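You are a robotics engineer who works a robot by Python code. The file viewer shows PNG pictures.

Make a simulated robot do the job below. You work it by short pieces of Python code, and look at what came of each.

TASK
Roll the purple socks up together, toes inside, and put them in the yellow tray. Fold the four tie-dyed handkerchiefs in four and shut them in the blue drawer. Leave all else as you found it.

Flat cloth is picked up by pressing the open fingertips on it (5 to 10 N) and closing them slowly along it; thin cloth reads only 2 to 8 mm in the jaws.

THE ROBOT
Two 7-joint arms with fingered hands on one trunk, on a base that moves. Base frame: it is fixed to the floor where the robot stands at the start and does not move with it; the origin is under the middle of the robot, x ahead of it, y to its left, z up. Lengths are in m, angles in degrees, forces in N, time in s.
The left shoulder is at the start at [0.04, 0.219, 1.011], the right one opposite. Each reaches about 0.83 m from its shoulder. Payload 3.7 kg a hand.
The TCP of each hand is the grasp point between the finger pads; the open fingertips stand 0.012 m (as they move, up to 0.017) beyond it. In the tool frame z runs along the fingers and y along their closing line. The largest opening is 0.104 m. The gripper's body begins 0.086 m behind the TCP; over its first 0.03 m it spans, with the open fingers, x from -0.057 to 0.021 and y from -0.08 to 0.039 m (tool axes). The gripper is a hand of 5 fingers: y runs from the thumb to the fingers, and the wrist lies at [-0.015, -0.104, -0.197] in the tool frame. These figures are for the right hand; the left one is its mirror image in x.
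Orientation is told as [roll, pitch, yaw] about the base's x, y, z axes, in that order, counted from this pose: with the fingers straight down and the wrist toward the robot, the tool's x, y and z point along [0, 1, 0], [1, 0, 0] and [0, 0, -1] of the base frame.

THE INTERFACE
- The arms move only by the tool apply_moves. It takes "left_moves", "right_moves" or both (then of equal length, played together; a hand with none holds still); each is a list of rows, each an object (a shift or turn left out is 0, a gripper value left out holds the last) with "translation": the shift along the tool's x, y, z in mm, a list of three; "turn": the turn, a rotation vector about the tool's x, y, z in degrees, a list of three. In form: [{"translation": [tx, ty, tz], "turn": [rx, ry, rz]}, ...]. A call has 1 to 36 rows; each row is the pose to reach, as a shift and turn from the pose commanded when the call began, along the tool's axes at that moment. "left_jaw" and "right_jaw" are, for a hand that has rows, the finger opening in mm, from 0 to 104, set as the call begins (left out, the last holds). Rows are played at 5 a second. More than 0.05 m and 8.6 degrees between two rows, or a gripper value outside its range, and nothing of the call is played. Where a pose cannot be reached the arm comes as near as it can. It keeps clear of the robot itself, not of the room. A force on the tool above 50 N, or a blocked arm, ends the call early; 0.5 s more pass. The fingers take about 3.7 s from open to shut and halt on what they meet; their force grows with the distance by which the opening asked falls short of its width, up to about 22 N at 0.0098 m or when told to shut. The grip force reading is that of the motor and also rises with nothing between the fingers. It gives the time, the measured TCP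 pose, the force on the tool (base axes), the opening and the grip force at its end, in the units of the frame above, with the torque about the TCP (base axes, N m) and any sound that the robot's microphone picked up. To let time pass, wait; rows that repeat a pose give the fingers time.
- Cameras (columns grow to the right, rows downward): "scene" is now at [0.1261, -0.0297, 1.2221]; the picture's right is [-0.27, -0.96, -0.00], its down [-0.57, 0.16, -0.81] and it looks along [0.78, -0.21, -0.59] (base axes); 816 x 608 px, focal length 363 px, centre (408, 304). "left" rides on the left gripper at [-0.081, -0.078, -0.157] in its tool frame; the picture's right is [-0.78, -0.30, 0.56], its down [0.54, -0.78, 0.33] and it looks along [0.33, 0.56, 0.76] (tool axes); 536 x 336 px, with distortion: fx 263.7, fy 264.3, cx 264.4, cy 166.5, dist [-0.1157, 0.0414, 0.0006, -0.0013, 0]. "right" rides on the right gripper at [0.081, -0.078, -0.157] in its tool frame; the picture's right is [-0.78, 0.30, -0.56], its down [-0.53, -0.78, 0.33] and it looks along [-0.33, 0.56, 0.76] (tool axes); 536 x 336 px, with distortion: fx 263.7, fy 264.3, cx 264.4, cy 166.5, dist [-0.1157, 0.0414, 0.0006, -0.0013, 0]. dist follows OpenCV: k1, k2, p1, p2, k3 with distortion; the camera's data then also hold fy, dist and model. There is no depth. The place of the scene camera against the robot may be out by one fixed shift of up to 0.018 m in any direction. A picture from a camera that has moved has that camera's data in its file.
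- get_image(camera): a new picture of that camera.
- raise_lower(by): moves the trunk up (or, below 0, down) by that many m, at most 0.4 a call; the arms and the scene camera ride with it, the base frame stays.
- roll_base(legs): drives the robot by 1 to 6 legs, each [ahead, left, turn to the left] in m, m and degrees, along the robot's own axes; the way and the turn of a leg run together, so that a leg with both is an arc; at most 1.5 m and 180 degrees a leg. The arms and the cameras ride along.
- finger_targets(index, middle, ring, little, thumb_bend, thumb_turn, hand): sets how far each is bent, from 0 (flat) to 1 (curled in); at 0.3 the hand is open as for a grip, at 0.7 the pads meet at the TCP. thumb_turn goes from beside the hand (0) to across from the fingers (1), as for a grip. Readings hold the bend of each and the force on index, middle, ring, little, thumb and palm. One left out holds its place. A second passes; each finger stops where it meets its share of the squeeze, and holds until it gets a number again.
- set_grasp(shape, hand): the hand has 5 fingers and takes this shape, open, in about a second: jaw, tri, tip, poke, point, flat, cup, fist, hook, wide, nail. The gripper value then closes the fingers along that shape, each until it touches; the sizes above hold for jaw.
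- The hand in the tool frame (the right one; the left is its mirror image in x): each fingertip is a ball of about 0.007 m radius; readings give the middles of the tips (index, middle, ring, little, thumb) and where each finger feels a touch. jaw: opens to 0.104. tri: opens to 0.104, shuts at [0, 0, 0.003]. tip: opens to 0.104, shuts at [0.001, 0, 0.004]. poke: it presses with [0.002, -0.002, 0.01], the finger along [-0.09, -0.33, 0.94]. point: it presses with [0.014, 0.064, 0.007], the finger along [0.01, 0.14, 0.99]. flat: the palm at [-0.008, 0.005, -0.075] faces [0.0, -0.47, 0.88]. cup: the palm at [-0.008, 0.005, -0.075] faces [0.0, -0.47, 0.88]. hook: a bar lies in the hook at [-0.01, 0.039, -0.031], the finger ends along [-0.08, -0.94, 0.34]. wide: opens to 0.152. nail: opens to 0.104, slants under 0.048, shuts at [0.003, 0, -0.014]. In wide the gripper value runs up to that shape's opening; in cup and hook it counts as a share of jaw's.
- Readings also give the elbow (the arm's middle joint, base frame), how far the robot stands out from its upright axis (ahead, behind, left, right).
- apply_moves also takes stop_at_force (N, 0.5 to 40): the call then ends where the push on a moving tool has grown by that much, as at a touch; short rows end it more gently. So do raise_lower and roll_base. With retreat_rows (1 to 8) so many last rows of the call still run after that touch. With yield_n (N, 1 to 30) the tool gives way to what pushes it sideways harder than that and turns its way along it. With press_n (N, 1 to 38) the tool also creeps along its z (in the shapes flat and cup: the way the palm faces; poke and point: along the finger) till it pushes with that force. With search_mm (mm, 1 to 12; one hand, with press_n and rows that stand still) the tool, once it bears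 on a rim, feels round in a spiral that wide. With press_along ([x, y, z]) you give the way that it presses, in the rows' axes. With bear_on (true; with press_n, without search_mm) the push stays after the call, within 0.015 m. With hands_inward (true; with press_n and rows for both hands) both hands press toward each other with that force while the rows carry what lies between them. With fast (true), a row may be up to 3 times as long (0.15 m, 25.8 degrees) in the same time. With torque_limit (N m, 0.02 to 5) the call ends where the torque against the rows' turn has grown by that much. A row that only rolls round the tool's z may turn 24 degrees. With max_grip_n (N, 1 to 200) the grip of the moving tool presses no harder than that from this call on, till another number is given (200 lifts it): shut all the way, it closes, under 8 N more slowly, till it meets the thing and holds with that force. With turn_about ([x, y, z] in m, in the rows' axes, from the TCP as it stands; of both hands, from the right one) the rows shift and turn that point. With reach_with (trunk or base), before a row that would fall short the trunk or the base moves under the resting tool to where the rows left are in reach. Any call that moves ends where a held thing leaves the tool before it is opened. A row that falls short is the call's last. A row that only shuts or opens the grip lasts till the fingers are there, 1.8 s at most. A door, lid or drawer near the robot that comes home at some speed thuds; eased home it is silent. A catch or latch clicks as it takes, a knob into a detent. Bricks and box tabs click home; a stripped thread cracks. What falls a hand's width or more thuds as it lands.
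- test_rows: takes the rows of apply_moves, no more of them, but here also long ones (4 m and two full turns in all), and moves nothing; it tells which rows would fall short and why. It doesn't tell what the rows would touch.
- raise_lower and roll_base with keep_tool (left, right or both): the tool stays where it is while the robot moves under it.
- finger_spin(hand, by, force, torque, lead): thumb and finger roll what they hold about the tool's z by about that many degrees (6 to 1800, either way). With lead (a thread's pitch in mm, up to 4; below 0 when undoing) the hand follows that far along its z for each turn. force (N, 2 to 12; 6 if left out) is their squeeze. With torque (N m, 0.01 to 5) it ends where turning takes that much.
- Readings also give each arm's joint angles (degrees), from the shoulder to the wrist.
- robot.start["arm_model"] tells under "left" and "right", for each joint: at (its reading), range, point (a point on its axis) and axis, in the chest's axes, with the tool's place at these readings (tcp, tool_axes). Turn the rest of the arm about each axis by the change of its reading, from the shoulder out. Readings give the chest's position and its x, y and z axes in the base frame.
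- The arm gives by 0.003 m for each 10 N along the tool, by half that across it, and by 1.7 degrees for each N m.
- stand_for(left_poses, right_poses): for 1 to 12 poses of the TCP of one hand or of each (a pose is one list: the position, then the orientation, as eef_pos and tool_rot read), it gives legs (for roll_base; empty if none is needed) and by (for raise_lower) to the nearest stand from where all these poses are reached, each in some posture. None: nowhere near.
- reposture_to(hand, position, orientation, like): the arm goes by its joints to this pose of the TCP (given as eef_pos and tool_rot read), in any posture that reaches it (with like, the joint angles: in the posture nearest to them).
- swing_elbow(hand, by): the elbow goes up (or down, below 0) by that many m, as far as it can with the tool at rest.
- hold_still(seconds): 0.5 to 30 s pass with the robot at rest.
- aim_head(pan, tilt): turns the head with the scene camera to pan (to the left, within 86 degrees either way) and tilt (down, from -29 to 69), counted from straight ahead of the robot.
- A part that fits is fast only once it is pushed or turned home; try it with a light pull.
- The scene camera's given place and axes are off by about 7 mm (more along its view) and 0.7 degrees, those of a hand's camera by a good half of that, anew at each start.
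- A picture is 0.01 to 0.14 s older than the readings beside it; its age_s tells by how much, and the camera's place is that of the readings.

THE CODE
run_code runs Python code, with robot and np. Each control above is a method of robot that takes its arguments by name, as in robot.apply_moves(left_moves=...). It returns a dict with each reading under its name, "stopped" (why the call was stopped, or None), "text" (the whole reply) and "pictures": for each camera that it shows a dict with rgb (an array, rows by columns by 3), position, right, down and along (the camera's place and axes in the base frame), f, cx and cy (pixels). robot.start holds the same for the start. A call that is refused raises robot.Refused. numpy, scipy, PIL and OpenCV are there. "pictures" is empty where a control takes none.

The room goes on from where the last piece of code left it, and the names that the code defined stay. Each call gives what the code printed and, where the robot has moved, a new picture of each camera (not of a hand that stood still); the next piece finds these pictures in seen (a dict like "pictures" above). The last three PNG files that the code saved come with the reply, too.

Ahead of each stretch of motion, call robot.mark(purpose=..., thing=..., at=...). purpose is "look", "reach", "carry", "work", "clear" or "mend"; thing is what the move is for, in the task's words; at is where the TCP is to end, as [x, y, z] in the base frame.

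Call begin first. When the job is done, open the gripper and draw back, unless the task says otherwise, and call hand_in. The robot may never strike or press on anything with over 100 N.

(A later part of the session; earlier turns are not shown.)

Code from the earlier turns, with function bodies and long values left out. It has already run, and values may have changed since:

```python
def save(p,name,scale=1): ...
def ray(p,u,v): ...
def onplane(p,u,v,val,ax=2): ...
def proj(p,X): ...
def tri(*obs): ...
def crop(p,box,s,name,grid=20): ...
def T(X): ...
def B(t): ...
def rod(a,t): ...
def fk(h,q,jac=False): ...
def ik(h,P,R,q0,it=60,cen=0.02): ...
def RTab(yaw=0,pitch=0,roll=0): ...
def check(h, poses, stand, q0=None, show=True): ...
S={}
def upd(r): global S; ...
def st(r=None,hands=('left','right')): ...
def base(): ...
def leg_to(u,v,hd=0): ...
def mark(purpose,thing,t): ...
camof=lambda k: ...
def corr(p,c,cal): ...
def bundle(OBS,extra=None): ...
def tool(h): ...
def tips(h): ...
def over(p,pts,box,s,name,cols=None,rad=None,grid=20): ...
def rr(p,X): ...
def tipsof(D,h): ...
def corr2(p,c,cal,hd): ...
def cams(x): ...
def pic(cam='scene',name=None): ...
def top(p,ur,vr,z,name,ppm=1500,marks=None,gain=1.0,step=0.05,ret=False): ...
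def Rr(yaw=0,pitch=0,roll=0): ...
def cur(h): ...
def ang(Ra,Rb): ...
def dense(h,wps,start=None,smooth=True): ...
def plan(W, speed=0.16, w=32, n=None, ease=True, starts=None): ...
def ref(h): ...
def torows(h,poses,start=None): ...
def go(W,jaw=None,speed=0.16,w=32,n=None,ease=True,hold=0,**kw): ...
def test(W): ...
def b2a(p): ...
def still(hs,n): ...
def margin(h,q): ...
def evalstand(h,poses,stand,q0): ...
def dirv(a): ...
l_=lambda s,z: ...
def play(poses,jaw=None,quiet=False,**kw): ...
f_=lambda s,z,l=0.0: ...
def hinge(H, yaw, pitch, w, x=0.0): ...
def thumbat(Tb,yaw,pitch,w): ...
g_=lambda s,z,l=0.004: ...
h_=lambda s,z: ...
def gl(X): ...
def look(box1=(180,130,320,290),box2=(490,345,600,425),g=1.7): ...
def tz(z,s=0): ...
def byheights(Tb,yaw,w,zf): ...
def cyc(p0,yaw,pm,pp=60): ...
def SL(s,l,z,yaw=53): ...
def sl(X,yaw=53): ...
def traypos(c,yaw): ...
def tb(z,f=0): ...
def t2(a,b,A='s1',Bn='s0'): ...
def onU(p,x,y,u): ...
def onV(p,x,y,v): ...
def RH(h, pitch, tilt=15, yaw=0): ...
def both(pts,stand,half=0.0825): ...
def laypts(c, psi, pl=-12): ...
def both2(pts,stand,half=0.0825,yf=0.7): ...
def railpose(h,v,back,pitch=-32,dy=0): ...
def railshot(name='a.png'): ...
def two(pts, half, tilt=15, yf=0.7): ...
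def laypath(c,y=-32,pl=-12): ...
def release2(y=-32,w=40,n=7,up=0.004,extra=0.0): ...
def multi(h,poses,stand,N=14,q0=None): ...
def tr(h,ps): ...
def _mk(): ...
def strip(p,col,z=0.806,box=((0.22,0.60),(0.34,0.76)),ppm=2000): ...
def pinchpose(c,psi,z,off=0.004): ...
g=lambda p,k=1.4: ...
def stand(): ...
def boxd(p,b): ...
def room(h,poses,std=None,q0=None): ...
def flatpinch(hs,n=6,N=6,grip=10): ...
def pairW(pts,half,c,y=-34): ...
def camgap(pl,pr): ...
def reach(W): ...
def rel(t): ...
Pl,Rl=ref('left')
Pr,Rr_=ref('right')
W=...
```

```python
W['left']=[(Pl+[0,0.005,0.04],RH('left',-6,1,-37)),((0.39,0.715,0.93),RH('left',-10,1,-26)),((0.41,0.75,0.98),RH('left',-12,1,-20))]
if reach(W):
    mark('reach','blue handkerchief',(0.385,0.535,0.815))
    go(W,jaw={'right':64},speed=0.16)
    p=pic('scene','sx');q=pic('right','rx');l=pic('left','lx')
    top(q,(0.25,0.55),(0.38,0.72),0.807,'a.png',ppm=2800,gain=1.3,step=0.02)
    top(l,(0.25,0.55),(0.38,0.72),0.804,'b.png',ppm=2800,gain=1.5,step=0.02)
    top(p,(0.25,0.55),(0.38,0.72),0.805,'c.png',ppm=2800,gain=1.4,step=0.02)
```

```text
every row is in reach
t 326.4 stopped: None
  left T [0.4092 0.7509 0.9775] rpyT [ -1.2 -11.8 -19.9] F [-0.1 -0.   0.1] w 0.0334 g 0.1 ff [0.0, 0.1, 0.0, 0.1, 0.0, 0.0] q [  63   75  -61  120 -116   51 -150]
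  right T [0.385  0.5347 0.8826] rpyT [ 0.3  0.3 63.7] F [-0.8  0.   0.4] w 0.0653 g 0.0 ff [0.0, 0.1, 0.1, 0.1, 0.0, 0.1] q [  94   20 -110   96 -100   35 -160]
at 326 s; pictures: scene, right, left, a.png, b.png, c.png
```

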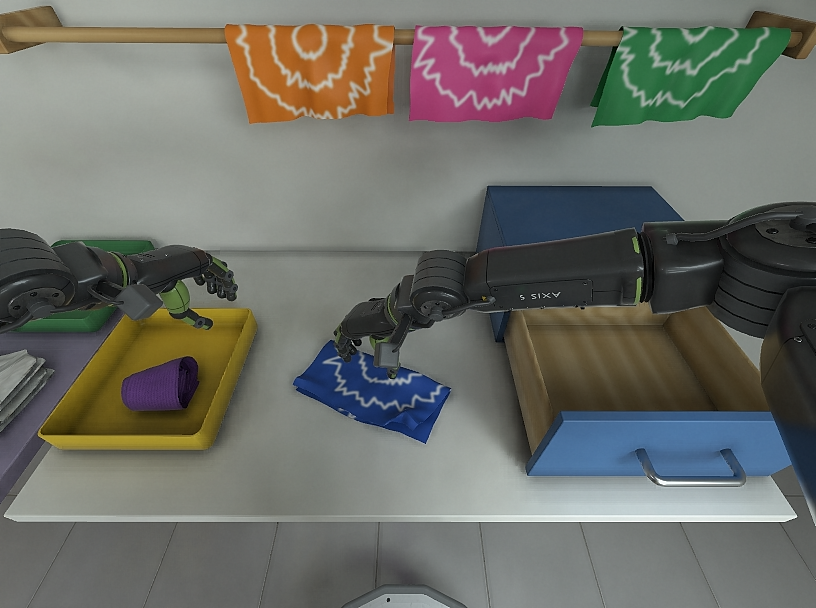

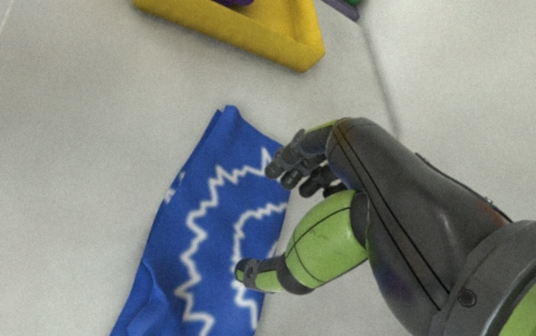

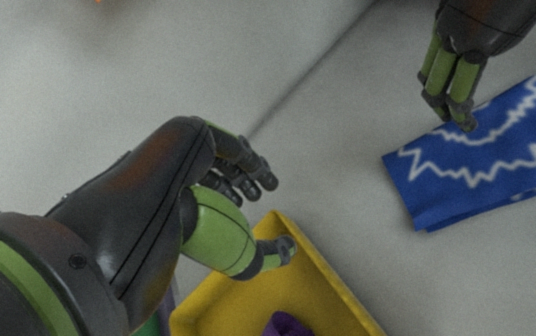

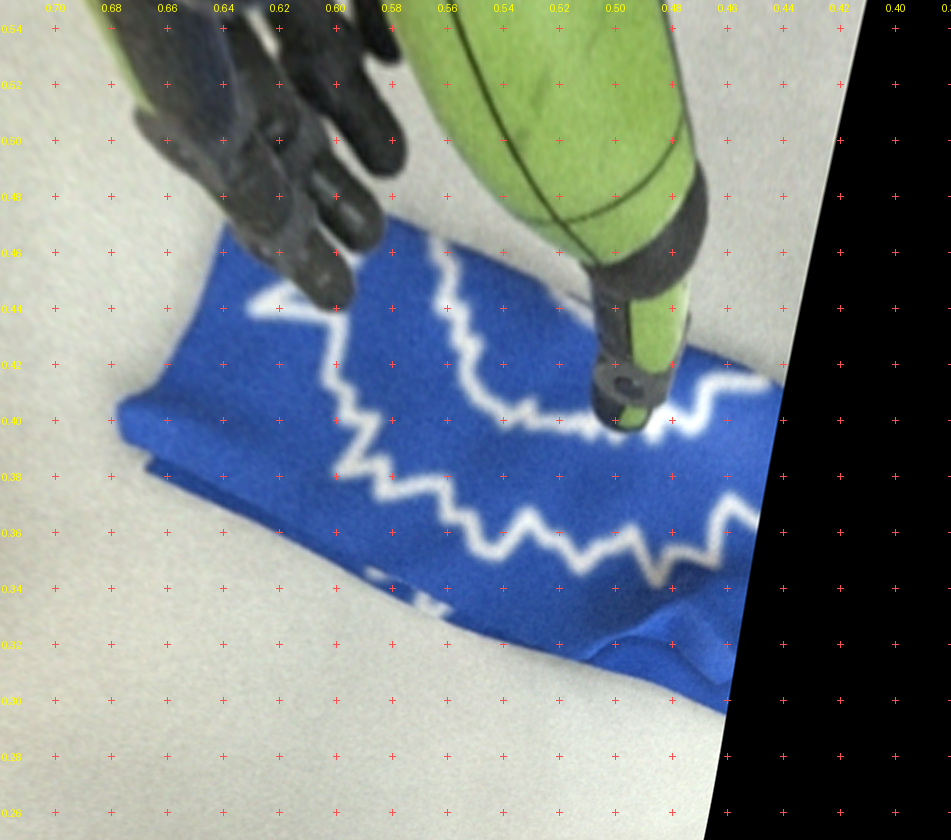

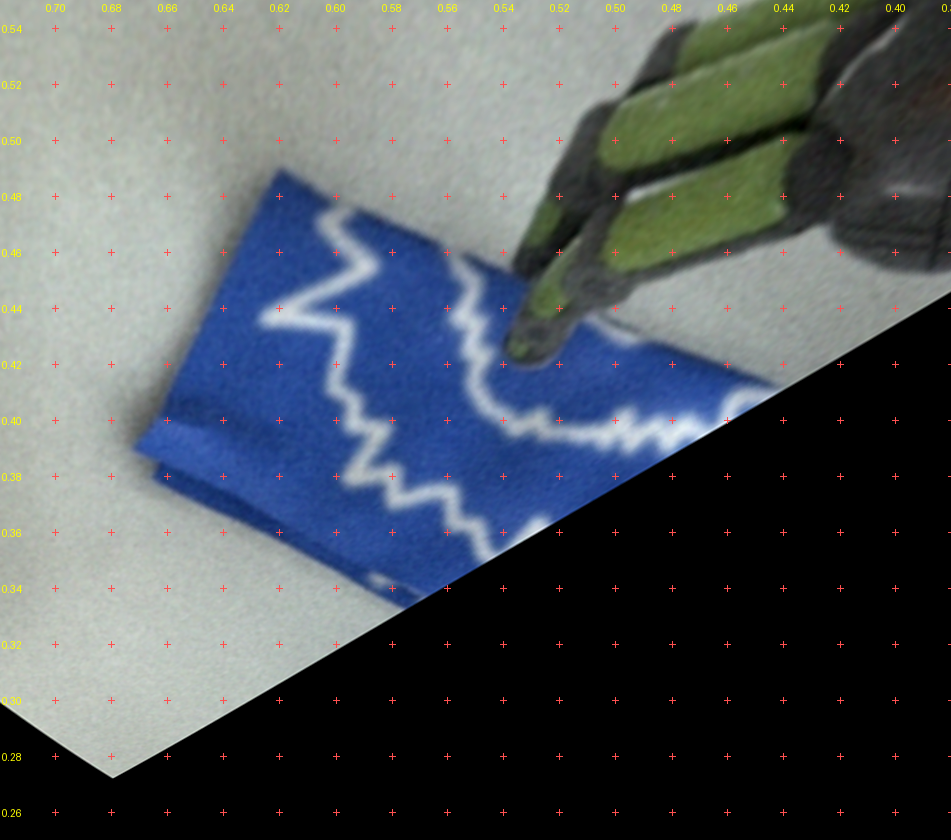

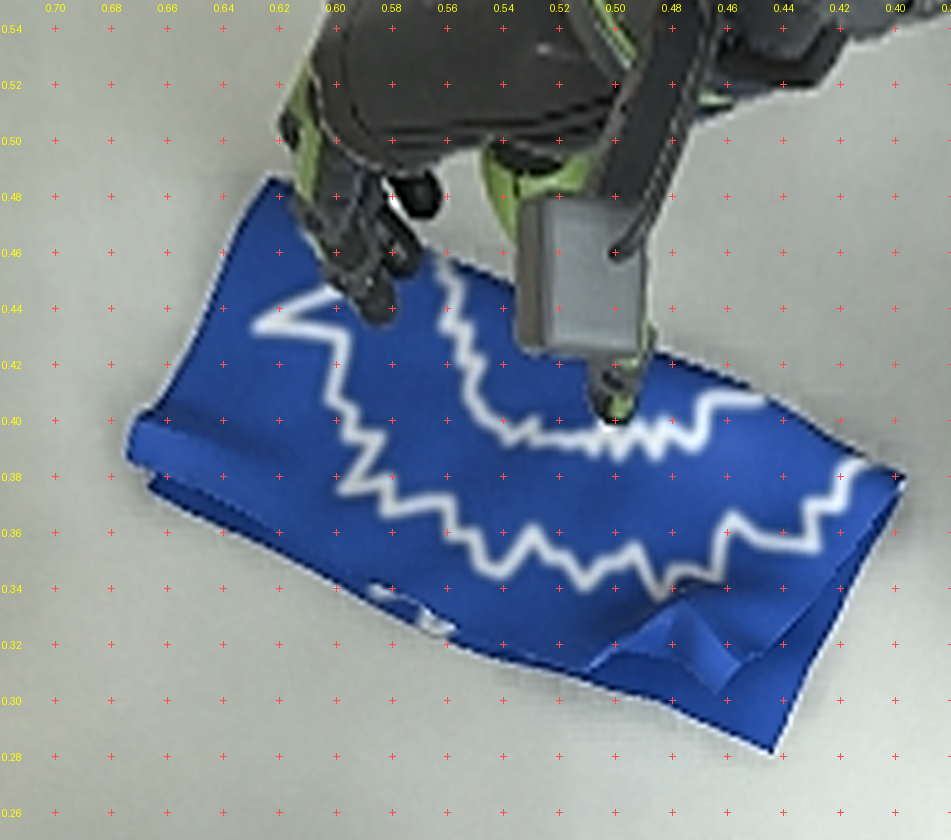

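```python
W={'right':[((0.383,0.5325,0.85),Rr(65,0)),((0.382,0.532,0.823),Rr(65.5,0))]}
if reach(W):
    mark('work','blue handkerchief',(0.382,0.532,0.816))
    go(W,speed=0.10)
    flatpinch(['right'],n=6,N=7,grip=12)
    p=pic('scene','sx');q=pic('right','rx');l=pic('left','lx')
    crop(g(q,1.3),(100,60,340,336),4,'a.png');crop(g(l,1.6),(376,110,536,260),6,'b.png');crop(g(p),(285,320,460,450),6,'c.png')
```

```text
every row is in reach
t 327.7 stopped: None
  right T [0.3819 0.5314 0.8202] rpyT [ 0.   0.  65.3] F [-0.5  0.1 -0.1] w 0.0653 g 0.0 ff [0.0, 0.0, 0.0, 0.0, 0.1, 0.0] q [  87   19 -113   93 -106   30 -161]
touch z {'right': np.float64(0.8152)}
t 332.8 stopped: None
  right T [0.3828 0.532  0.8162] rpyT [ 0.   0.  65.2] F [-0.9 -1.1  7.2] w 0.0 g 12.1 ff [0.0, 0.1, 0.0, 0.0, 0.0, 0.1] q [  87   18 -113   92 -107   30 -161]
at 333 s; pictures: scene, right, a.png, b.png, c.png
```

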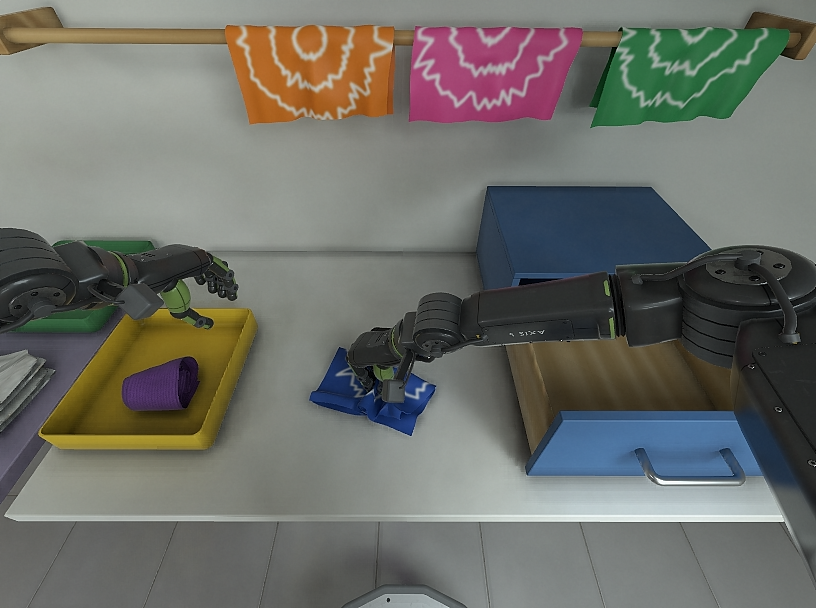

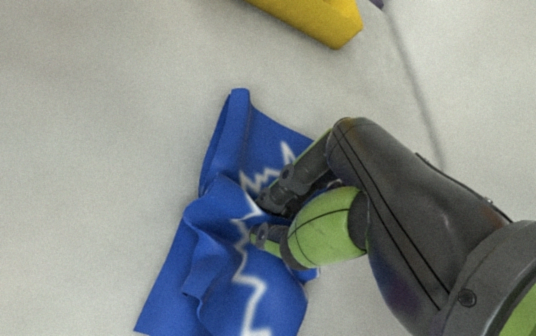

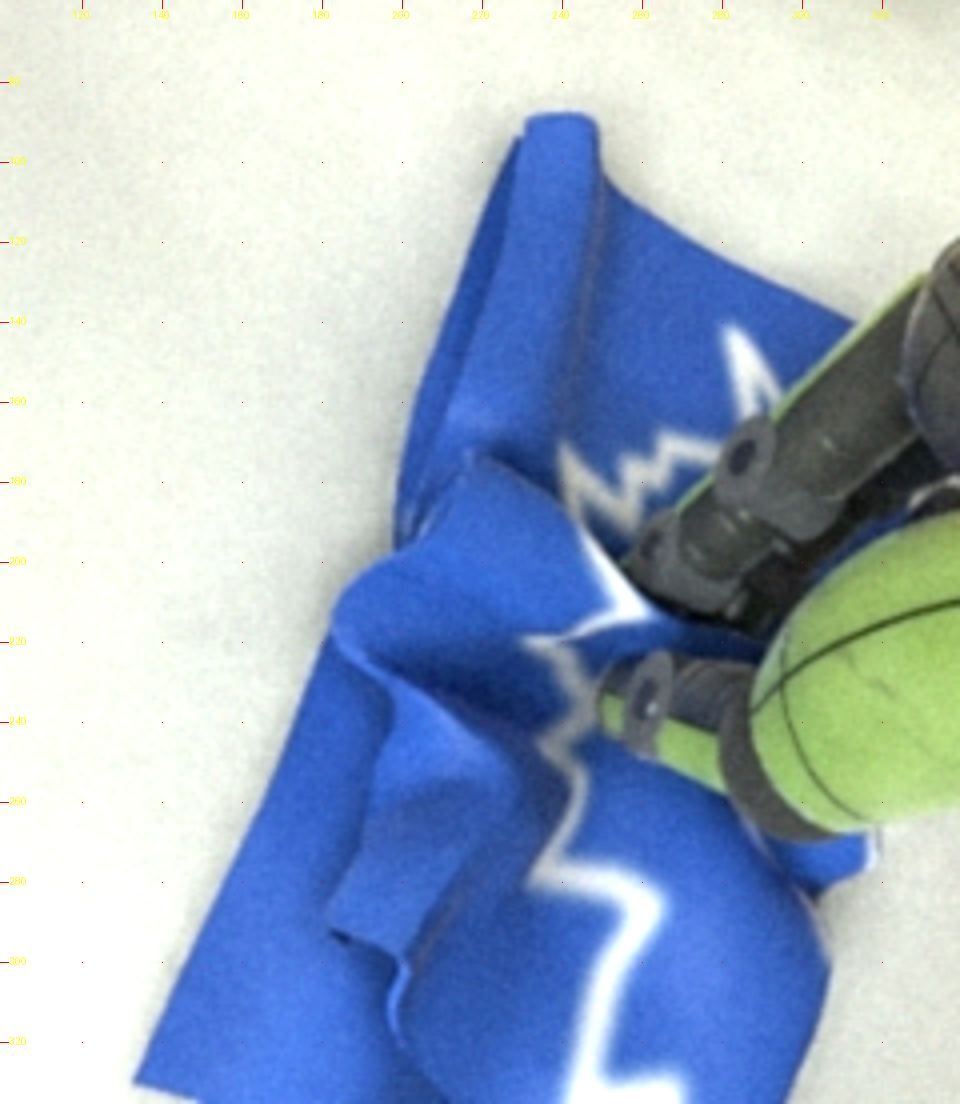

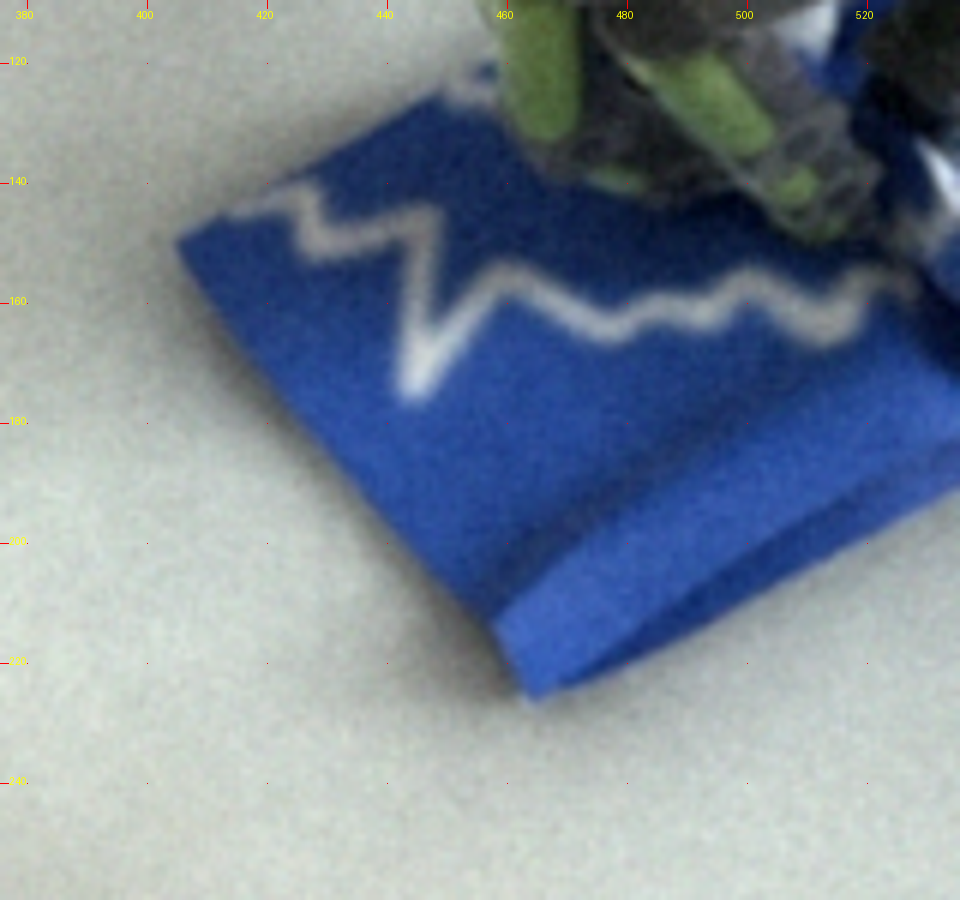

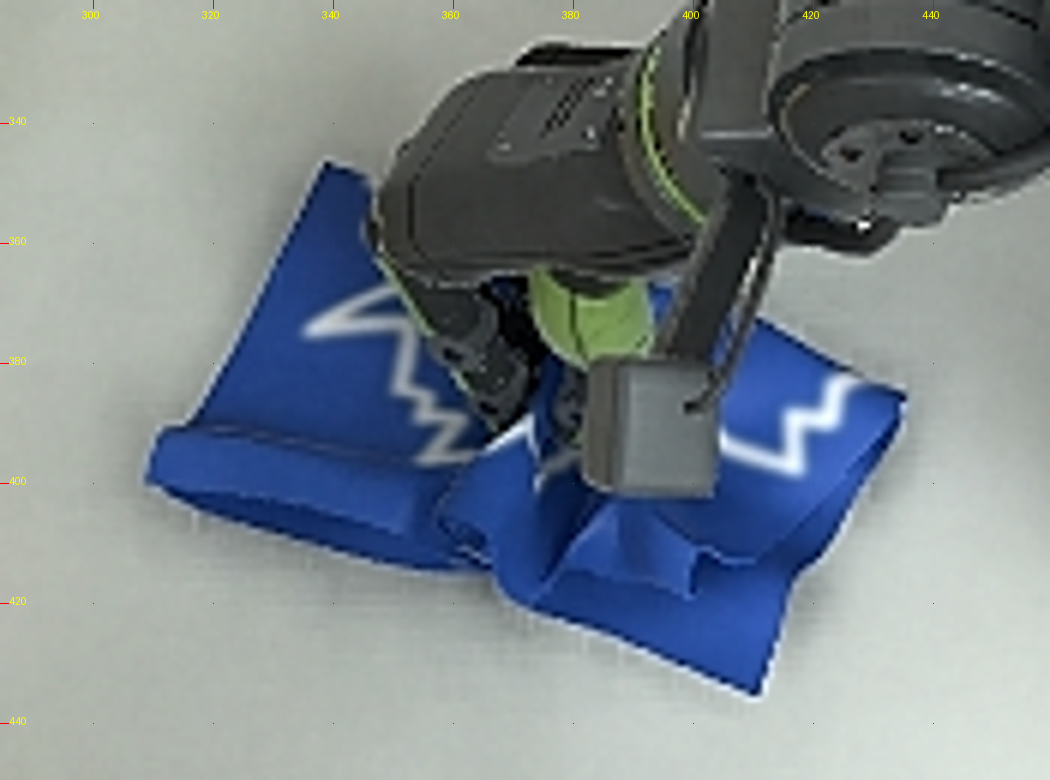

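```python
mark('work','blue handkerchief',(0.382,0.532,0.96))
P,R=cur('right')
go({'right':[(P+[0,0,0.055],R)]},speed=0.06)
p=pic('scene','sx');q=pic('right','rx');l=pic('left','lx')
crop(g(q,1.3),(100,100,340,336),4,'a.png');crop(g(l,1.6),(376,70,536,240),6,'b.png');crop(g(p),(285,310,460,450),6,'c.png')
```

```text
t 334.4 stopped: None
  right T [0.3819 0.5314 0.8683] rpyT [ 0.   0.  65.3] F [-0.6 -0.3  0.2] w 0.0 g 11.9 ff [0.0, 0.0, 0.0, 0.0, 0.0, 0.0] q [  92   20 -110   97 -101   34 -162]
at 334 s; pictures: scene, right, a.png, b.png, c.png
```

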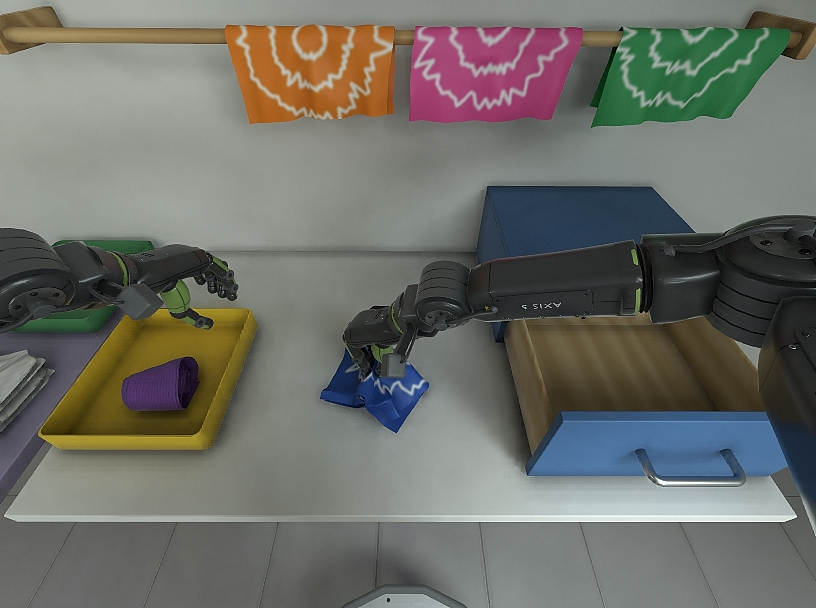

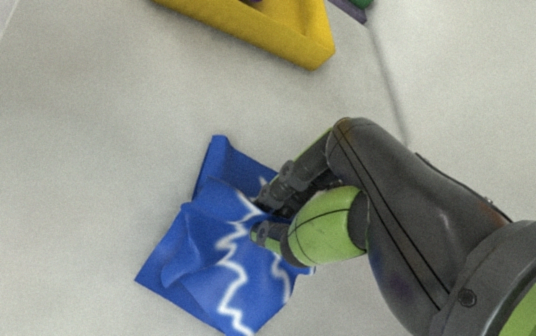

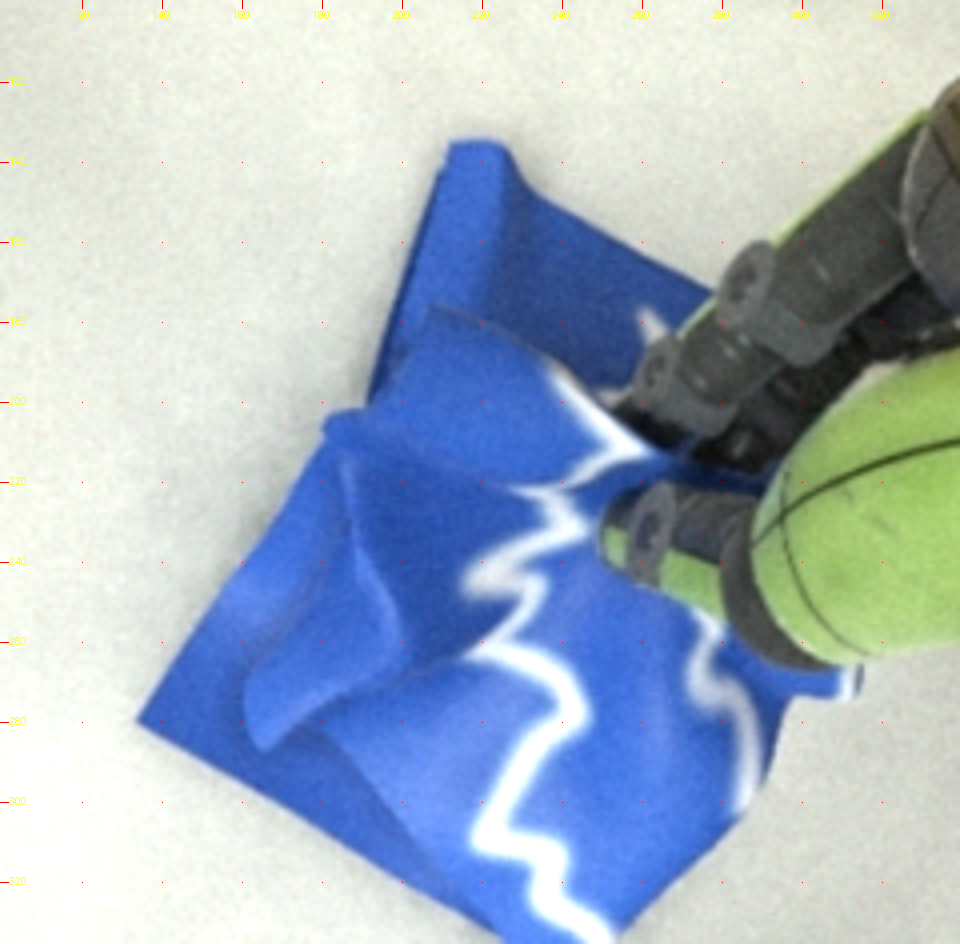

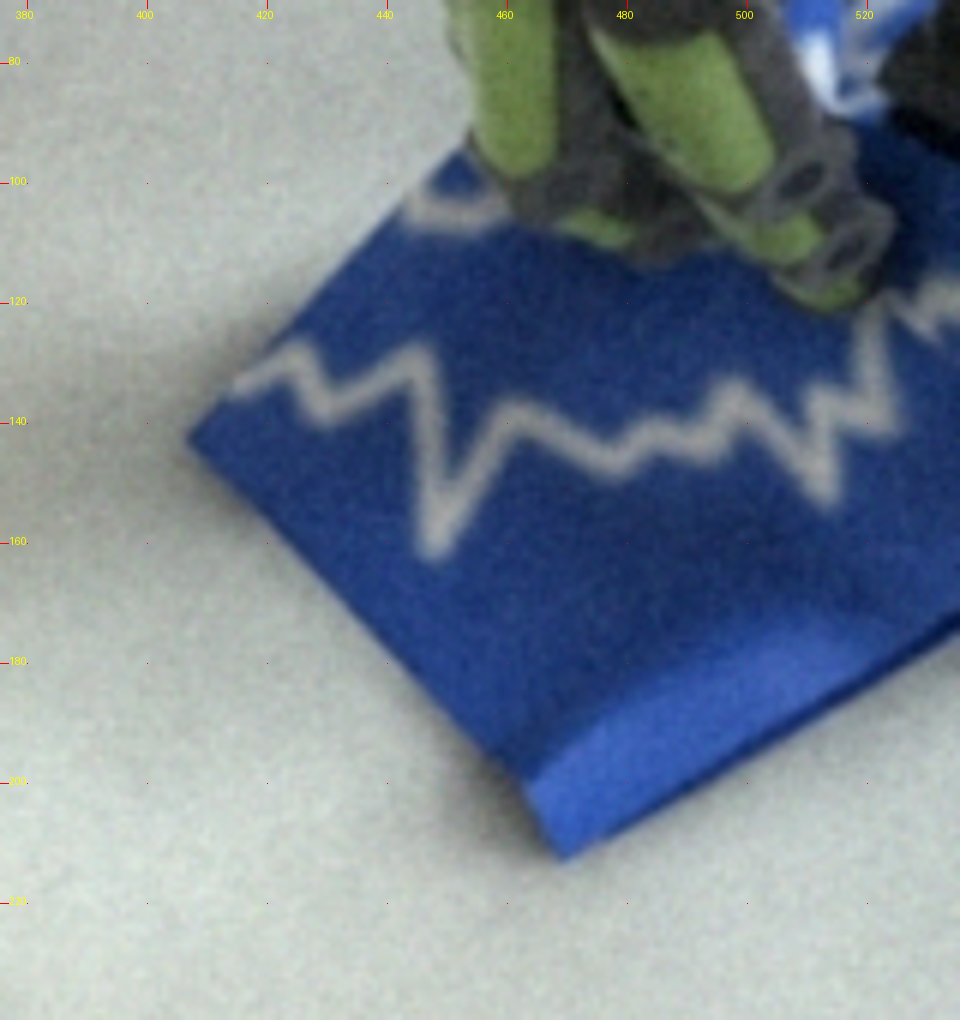

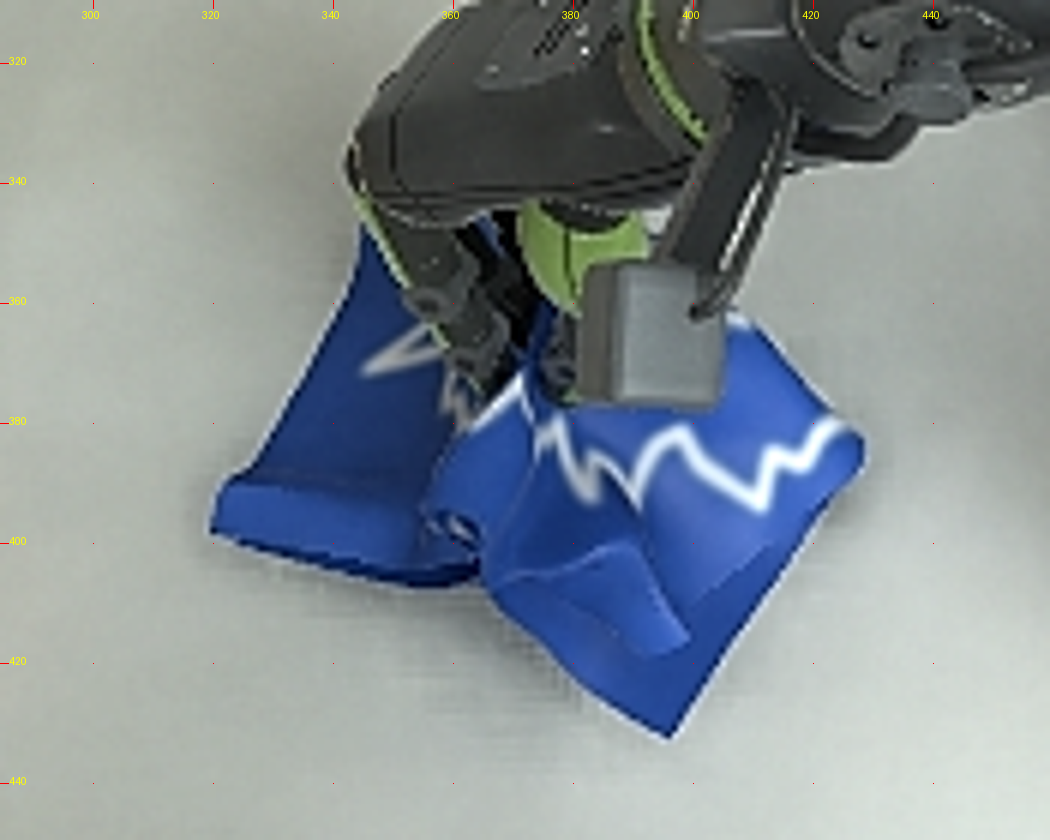

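```python
mark('carry','blue handkerchief',(0.41,0.20,0.84))
go({'right':[(P+[0,0,0.105],R),((0.385,0.52,0.975),Rr(52,0))]},speed=0.09)
p=pic('scene','sx');q=pic('right','rx');l=pic('left','lx')
crop(g(q,1.3),(140,130,340,336),5,'a.png');crop(g(l,1.6),(376,0,536,200),5,'b.png');crop(g(p),(300,280,450,420),7,'c.png')
```

```text
t 336.3 stopped: None
  right T [0.3844 0.519  0.972 ] rpyT [ 0.2  0.  52.2] F [-0.3 -0.3  0.3] w 0.0 g 12.2 ff [0.0, 0.1, 0.0, 0.0, 0.0, 0.0] q [ 105   23 -106  104 -100   44 -144]
at 336 s; pictures: scene, right, a.png, b.png, c.png
```

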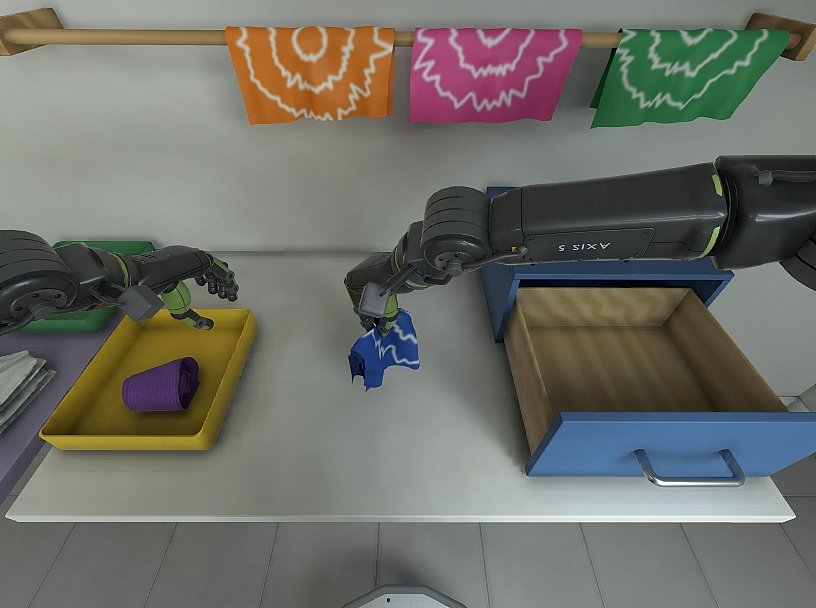

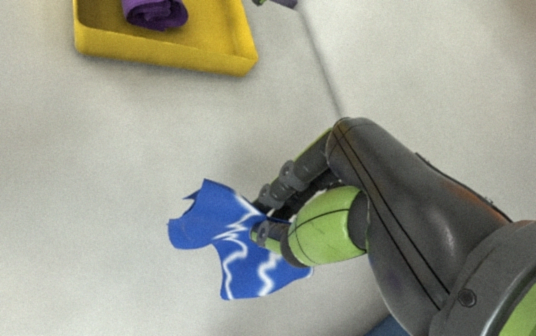

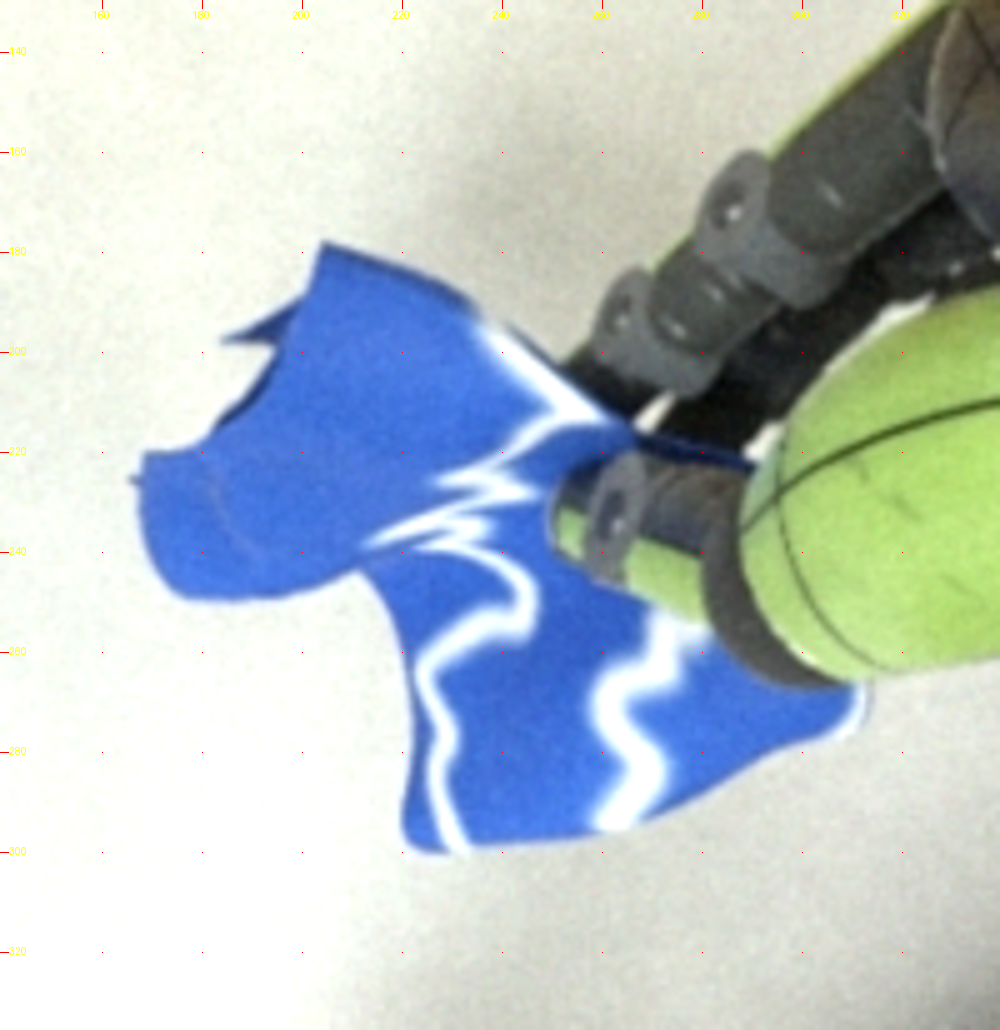

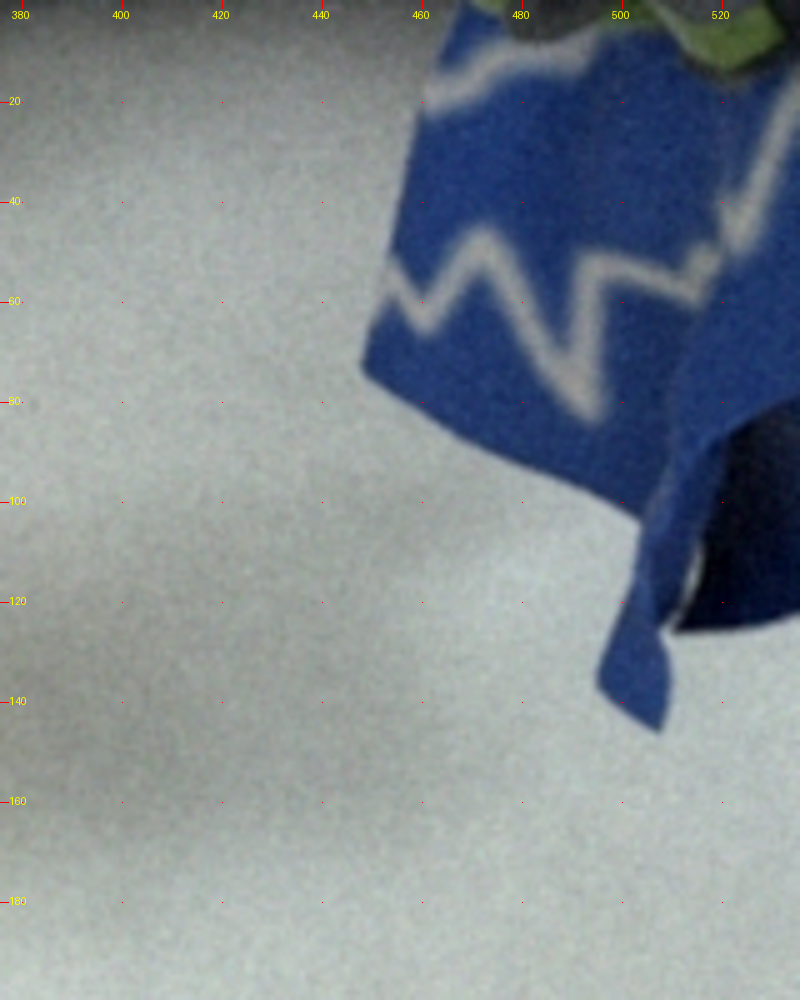

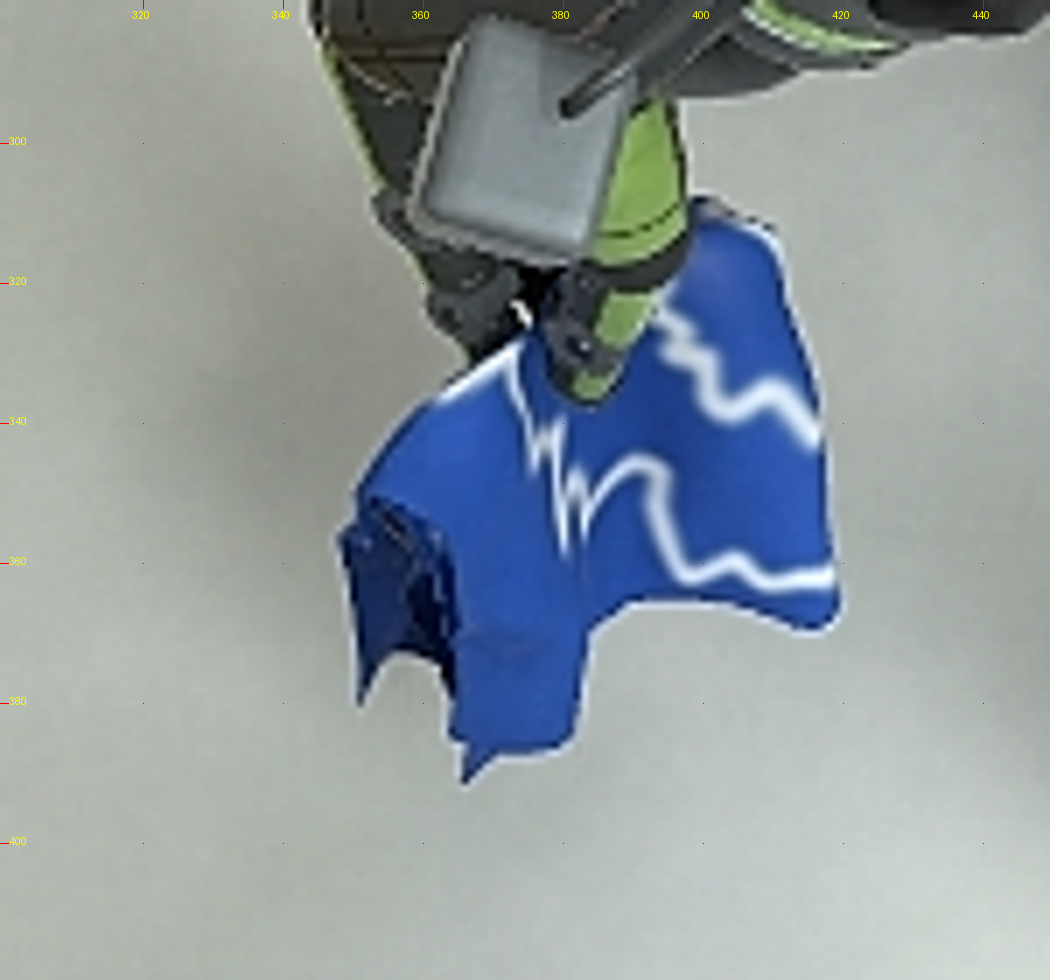

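```python
def drawerpath(v,zf=0.82,du=0.0):
    carry=[((0.375,0.45,1.04),Rr(35,3)),((0.35,0.33,1.06),Rr(15,8)),((0.325,v+0.03,1.04),Rr(3,12)),((0.313+du,v,0.975),Rr(0,14))]
    lay=[((0.32+du,v,zf+0.108),Rr(0,14)),((0.352+du,v,zf+0.07),Rr(0,13)),((0.385+du,v,zf+0.04),Rr(0,11)),((0.403+du,v,zf+0.026),Rr(0,10))]
    return carry,lay
carry,lay=drawerpath(0.195)
room('right',carry+lay);reach({'right':carry+lay})
for k,o in {'free corner thumb':(('sx',366,391),('rx',166,226)),'free corner finger':(('sx',351,380),('rx',184,198)),'fold corner thumb':(('sx',418,369),('rx',222,299))}.items():
    X,er=tri(*o);Pc,Rc_=cur('right');print(k,np.round(Rc_.T@(T(X)-Pc),3),er)
```

```text
right [0.375 0.45  1.04 ] marg 32 [ 108   34  -96  112  -99   64 -132] near cab [0.283, 0.188, 0.323, 0.175] elbow [0.22 0.1  1.24]
right [0.35 0.33 1.06] marg 23 [ 111   51  -93  120  -96   78 -124] near panel [0.222, 0.16, 0.234, 0.137] elbow [0.16 0.03 1.24]
right [0.325 0.225 1.04 ] marg 20 [ 107   68  -90  124  -96   84 -127] near panel [0.208, 0.131, 0.199, 0.109] elbow [ 0.09 -0.02  1.2 ]
right [0.313 0.195 0.975] marg 17 [  94   75  -89  126 -104   80 -127] near panel [0.163, 0.07, 0.136, 0.048] elbow [ 0.06 -0.04  1.17]
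right [0.32  0.195 0.928] marg 18 [  85   74  -88  125 -111   75 -126] near panel [0.12, 0.044, 0.091, 0.027] elbow [ 0.07 -0.04  1.15]
right [0.352 0.195 0.89 ] marg 25 [  79   69  -89  118 -117   69 -126] near wallL [0.159, 0.072, 0.104, 0.051] elbow [ 0.09 -0.03  1.14]
right [0.385 0.195 0.86 ] marg 33 [  77   65  -91  111 -121   63 -126] near cab [0.145, 0.062, 0.122, 0.031] elbow [ 0.11 -0.02  1.13]
right [0.403 0.195 0.846] marg 37 [  76   63  -92  107 -122   60 -127] near cab [0.125, 0.046, 0.103, 0.014] elbow [ 0.12 -0.01  1.12]
every row is in reach
free corner thumb [ 0.042 -0.009  0.119] [0.0, 0.0]
free corner finger [0.038 0.031 0.131] [0.0001, 0.0001]
fold corner thumb [-0.042 -0.05   0.116] [0.001, 0.001]
at 337 s; pictures: scene
```

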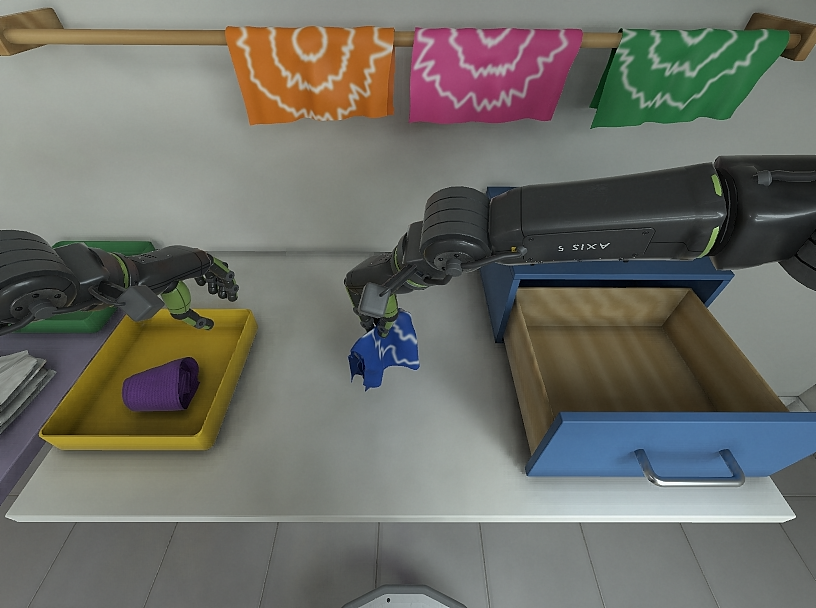

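```python
def drawerpath(v,zf=0.82,du=0.0):
    carry=[((0.378,0.45,1.05),Rr(35,4)),((0.362,0.33,1.082),Rr(15,11)),((0.347,v+0.03,1.07),Rr(3,17)),((0.322+du,v,zf+0.19),Rr(0,22)),((0.302+du,v,zf+0.147),Rr(0,25))]
    lay=[((0.322+du,v,zf+0.123),Rr(0,25)),((0.357+du,v,zf+0.092),Rr(0,20)),((0.39+du,v,zf+0.054),Rr(0,14)),((0.411+du,v,zf+0.028),Rr(0,10))]
    return carry,lay
carry,lay=drawerpath(0.195)
room('right',carry+lay)
if reach({'right':carry+lay}):
    mark('carry','blue handkerchief',lay[-1][0])
    go({'right':carry+lay},speed=0.13)
    p=pic('scene','sx');q=pic('right','rx')
    crop(g(q,1.5),(60,90,340,336),4,'a.png')
```

```text
right [0.378 0.45  1.05 ] marg 34 [ 109   33  -95  110  -97   66 -134] near cab [0.289, 0.193, 0.327, 0.18] elbow [0.22 0.11 1.25]
right [0.362 0.33  1.082] marg 30 [ 113   48  -92  113  -90   81 -128] near cab [0.32, 0.19, 0.312, 0.149] elbow [0.17 0.04 1.25]
right [0.347 0.225 1.07 ] marg 26 [ 112   62  -92  113  -89   88 -132] near cab [0.313, 0.184, 0.281, 0.14] elbow [ 0.12 -0.01  1.22]
right [0.322 0.195 1.01 ] marg 27 [ 103   68  -92  116  -92   87 -132] near panel [0.19, 0.11, 0.181, 0.089] elbow [ 0.09 -0.03  1.19]
right [0.302 0.195 0.967] marg 24 [  96   70  -91  120  -95   85 -130] near panel [0.16, 0.067, 0.137, 0.045] elbow [ 0.09 -0.03  1.17]
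right [0.322 0.195 0.943] marg 28 [  92   68  -91  115  -98   82 -132] near panel [0.141, 0.068, 0.122, 0.046] elbow [ 0.1  -0.02  1.17]
right [0.357 0.195 0.912] marg 32 [  87   65  -91  112 -106   75 -132] near cab [0.176, 0.079, 0.15, 0.052] elbow [ 0.11 -0.02  1.15]
right [0.39  0.195 0.874] marg 36 [  81   63  -92  108 -115   66 -130] near cab [0.141, 0.053, 0.116, 0.024] elbow [ 0.12 -0.01  1.14]
right [0.411 0.195 0.848] marg 39 [  77   62  -93  105 -121   60 -127] near cab [0.119, 0.038, 0.096, 0.006] elbow [ 0.13 -0.01  1.12]
every row is in reach
t 343.5 stopped: None
  right T [0.4118 0.1939 0.844 ] rpyT [ 0.3 10.4  0.4] F [-0.1 -0.1  0.5] w 0.0 g 12.4 ff [0.1, 0.0, 0.0, 0.0, 0.0, 0.1] q [  99   58 -122  104 -116   49 -121]
at 344 s; pictures: scene, right, a.png
```

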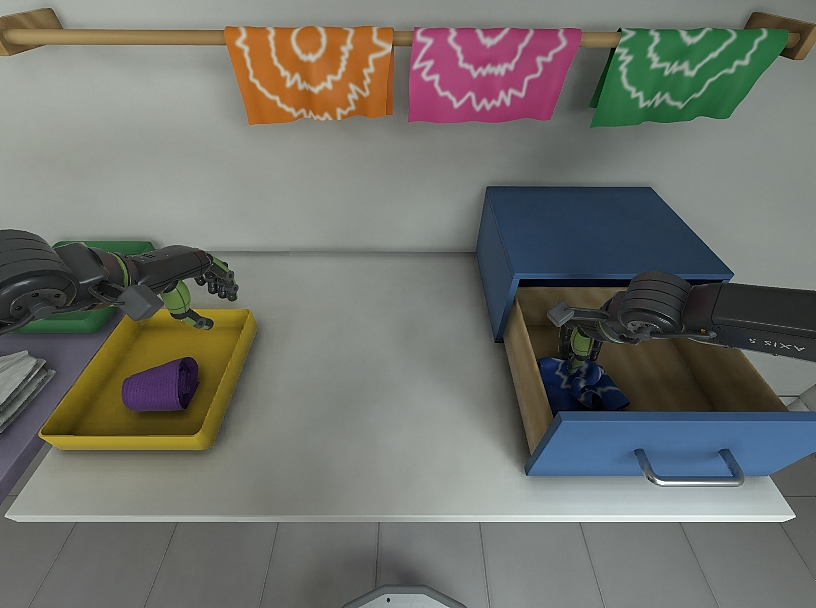

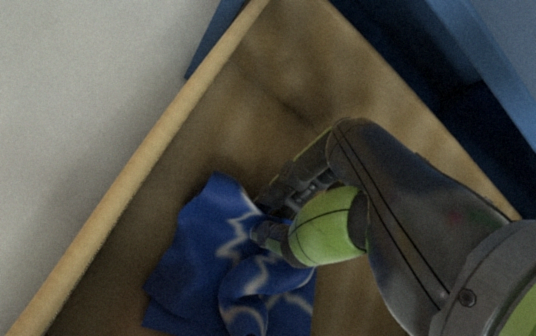

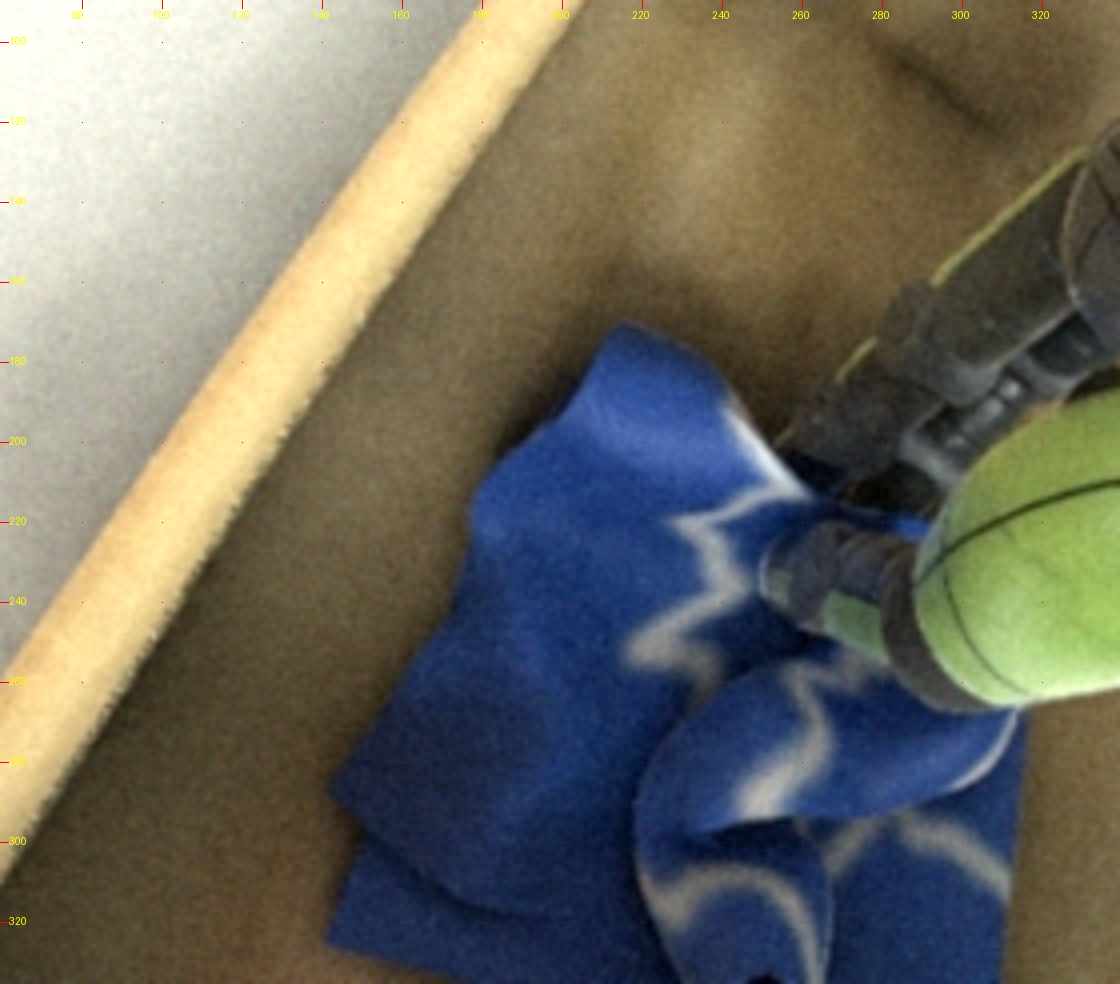

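```python
crop(g(p,2.4),(525,335,645,425),9,'a.png')
top(p,(0.26,0.48),(0.08,0.30),0.83,'b.png',ppm=4000,gain=2.4,step=0.02)
top(q,(0.26,0.48),(0.08,0.30),0.83,'c.png',ppm=4000,gain=2.0,step=0.02)
```

```text
at 344 s; pictures: a.png, b.png, c.png
```

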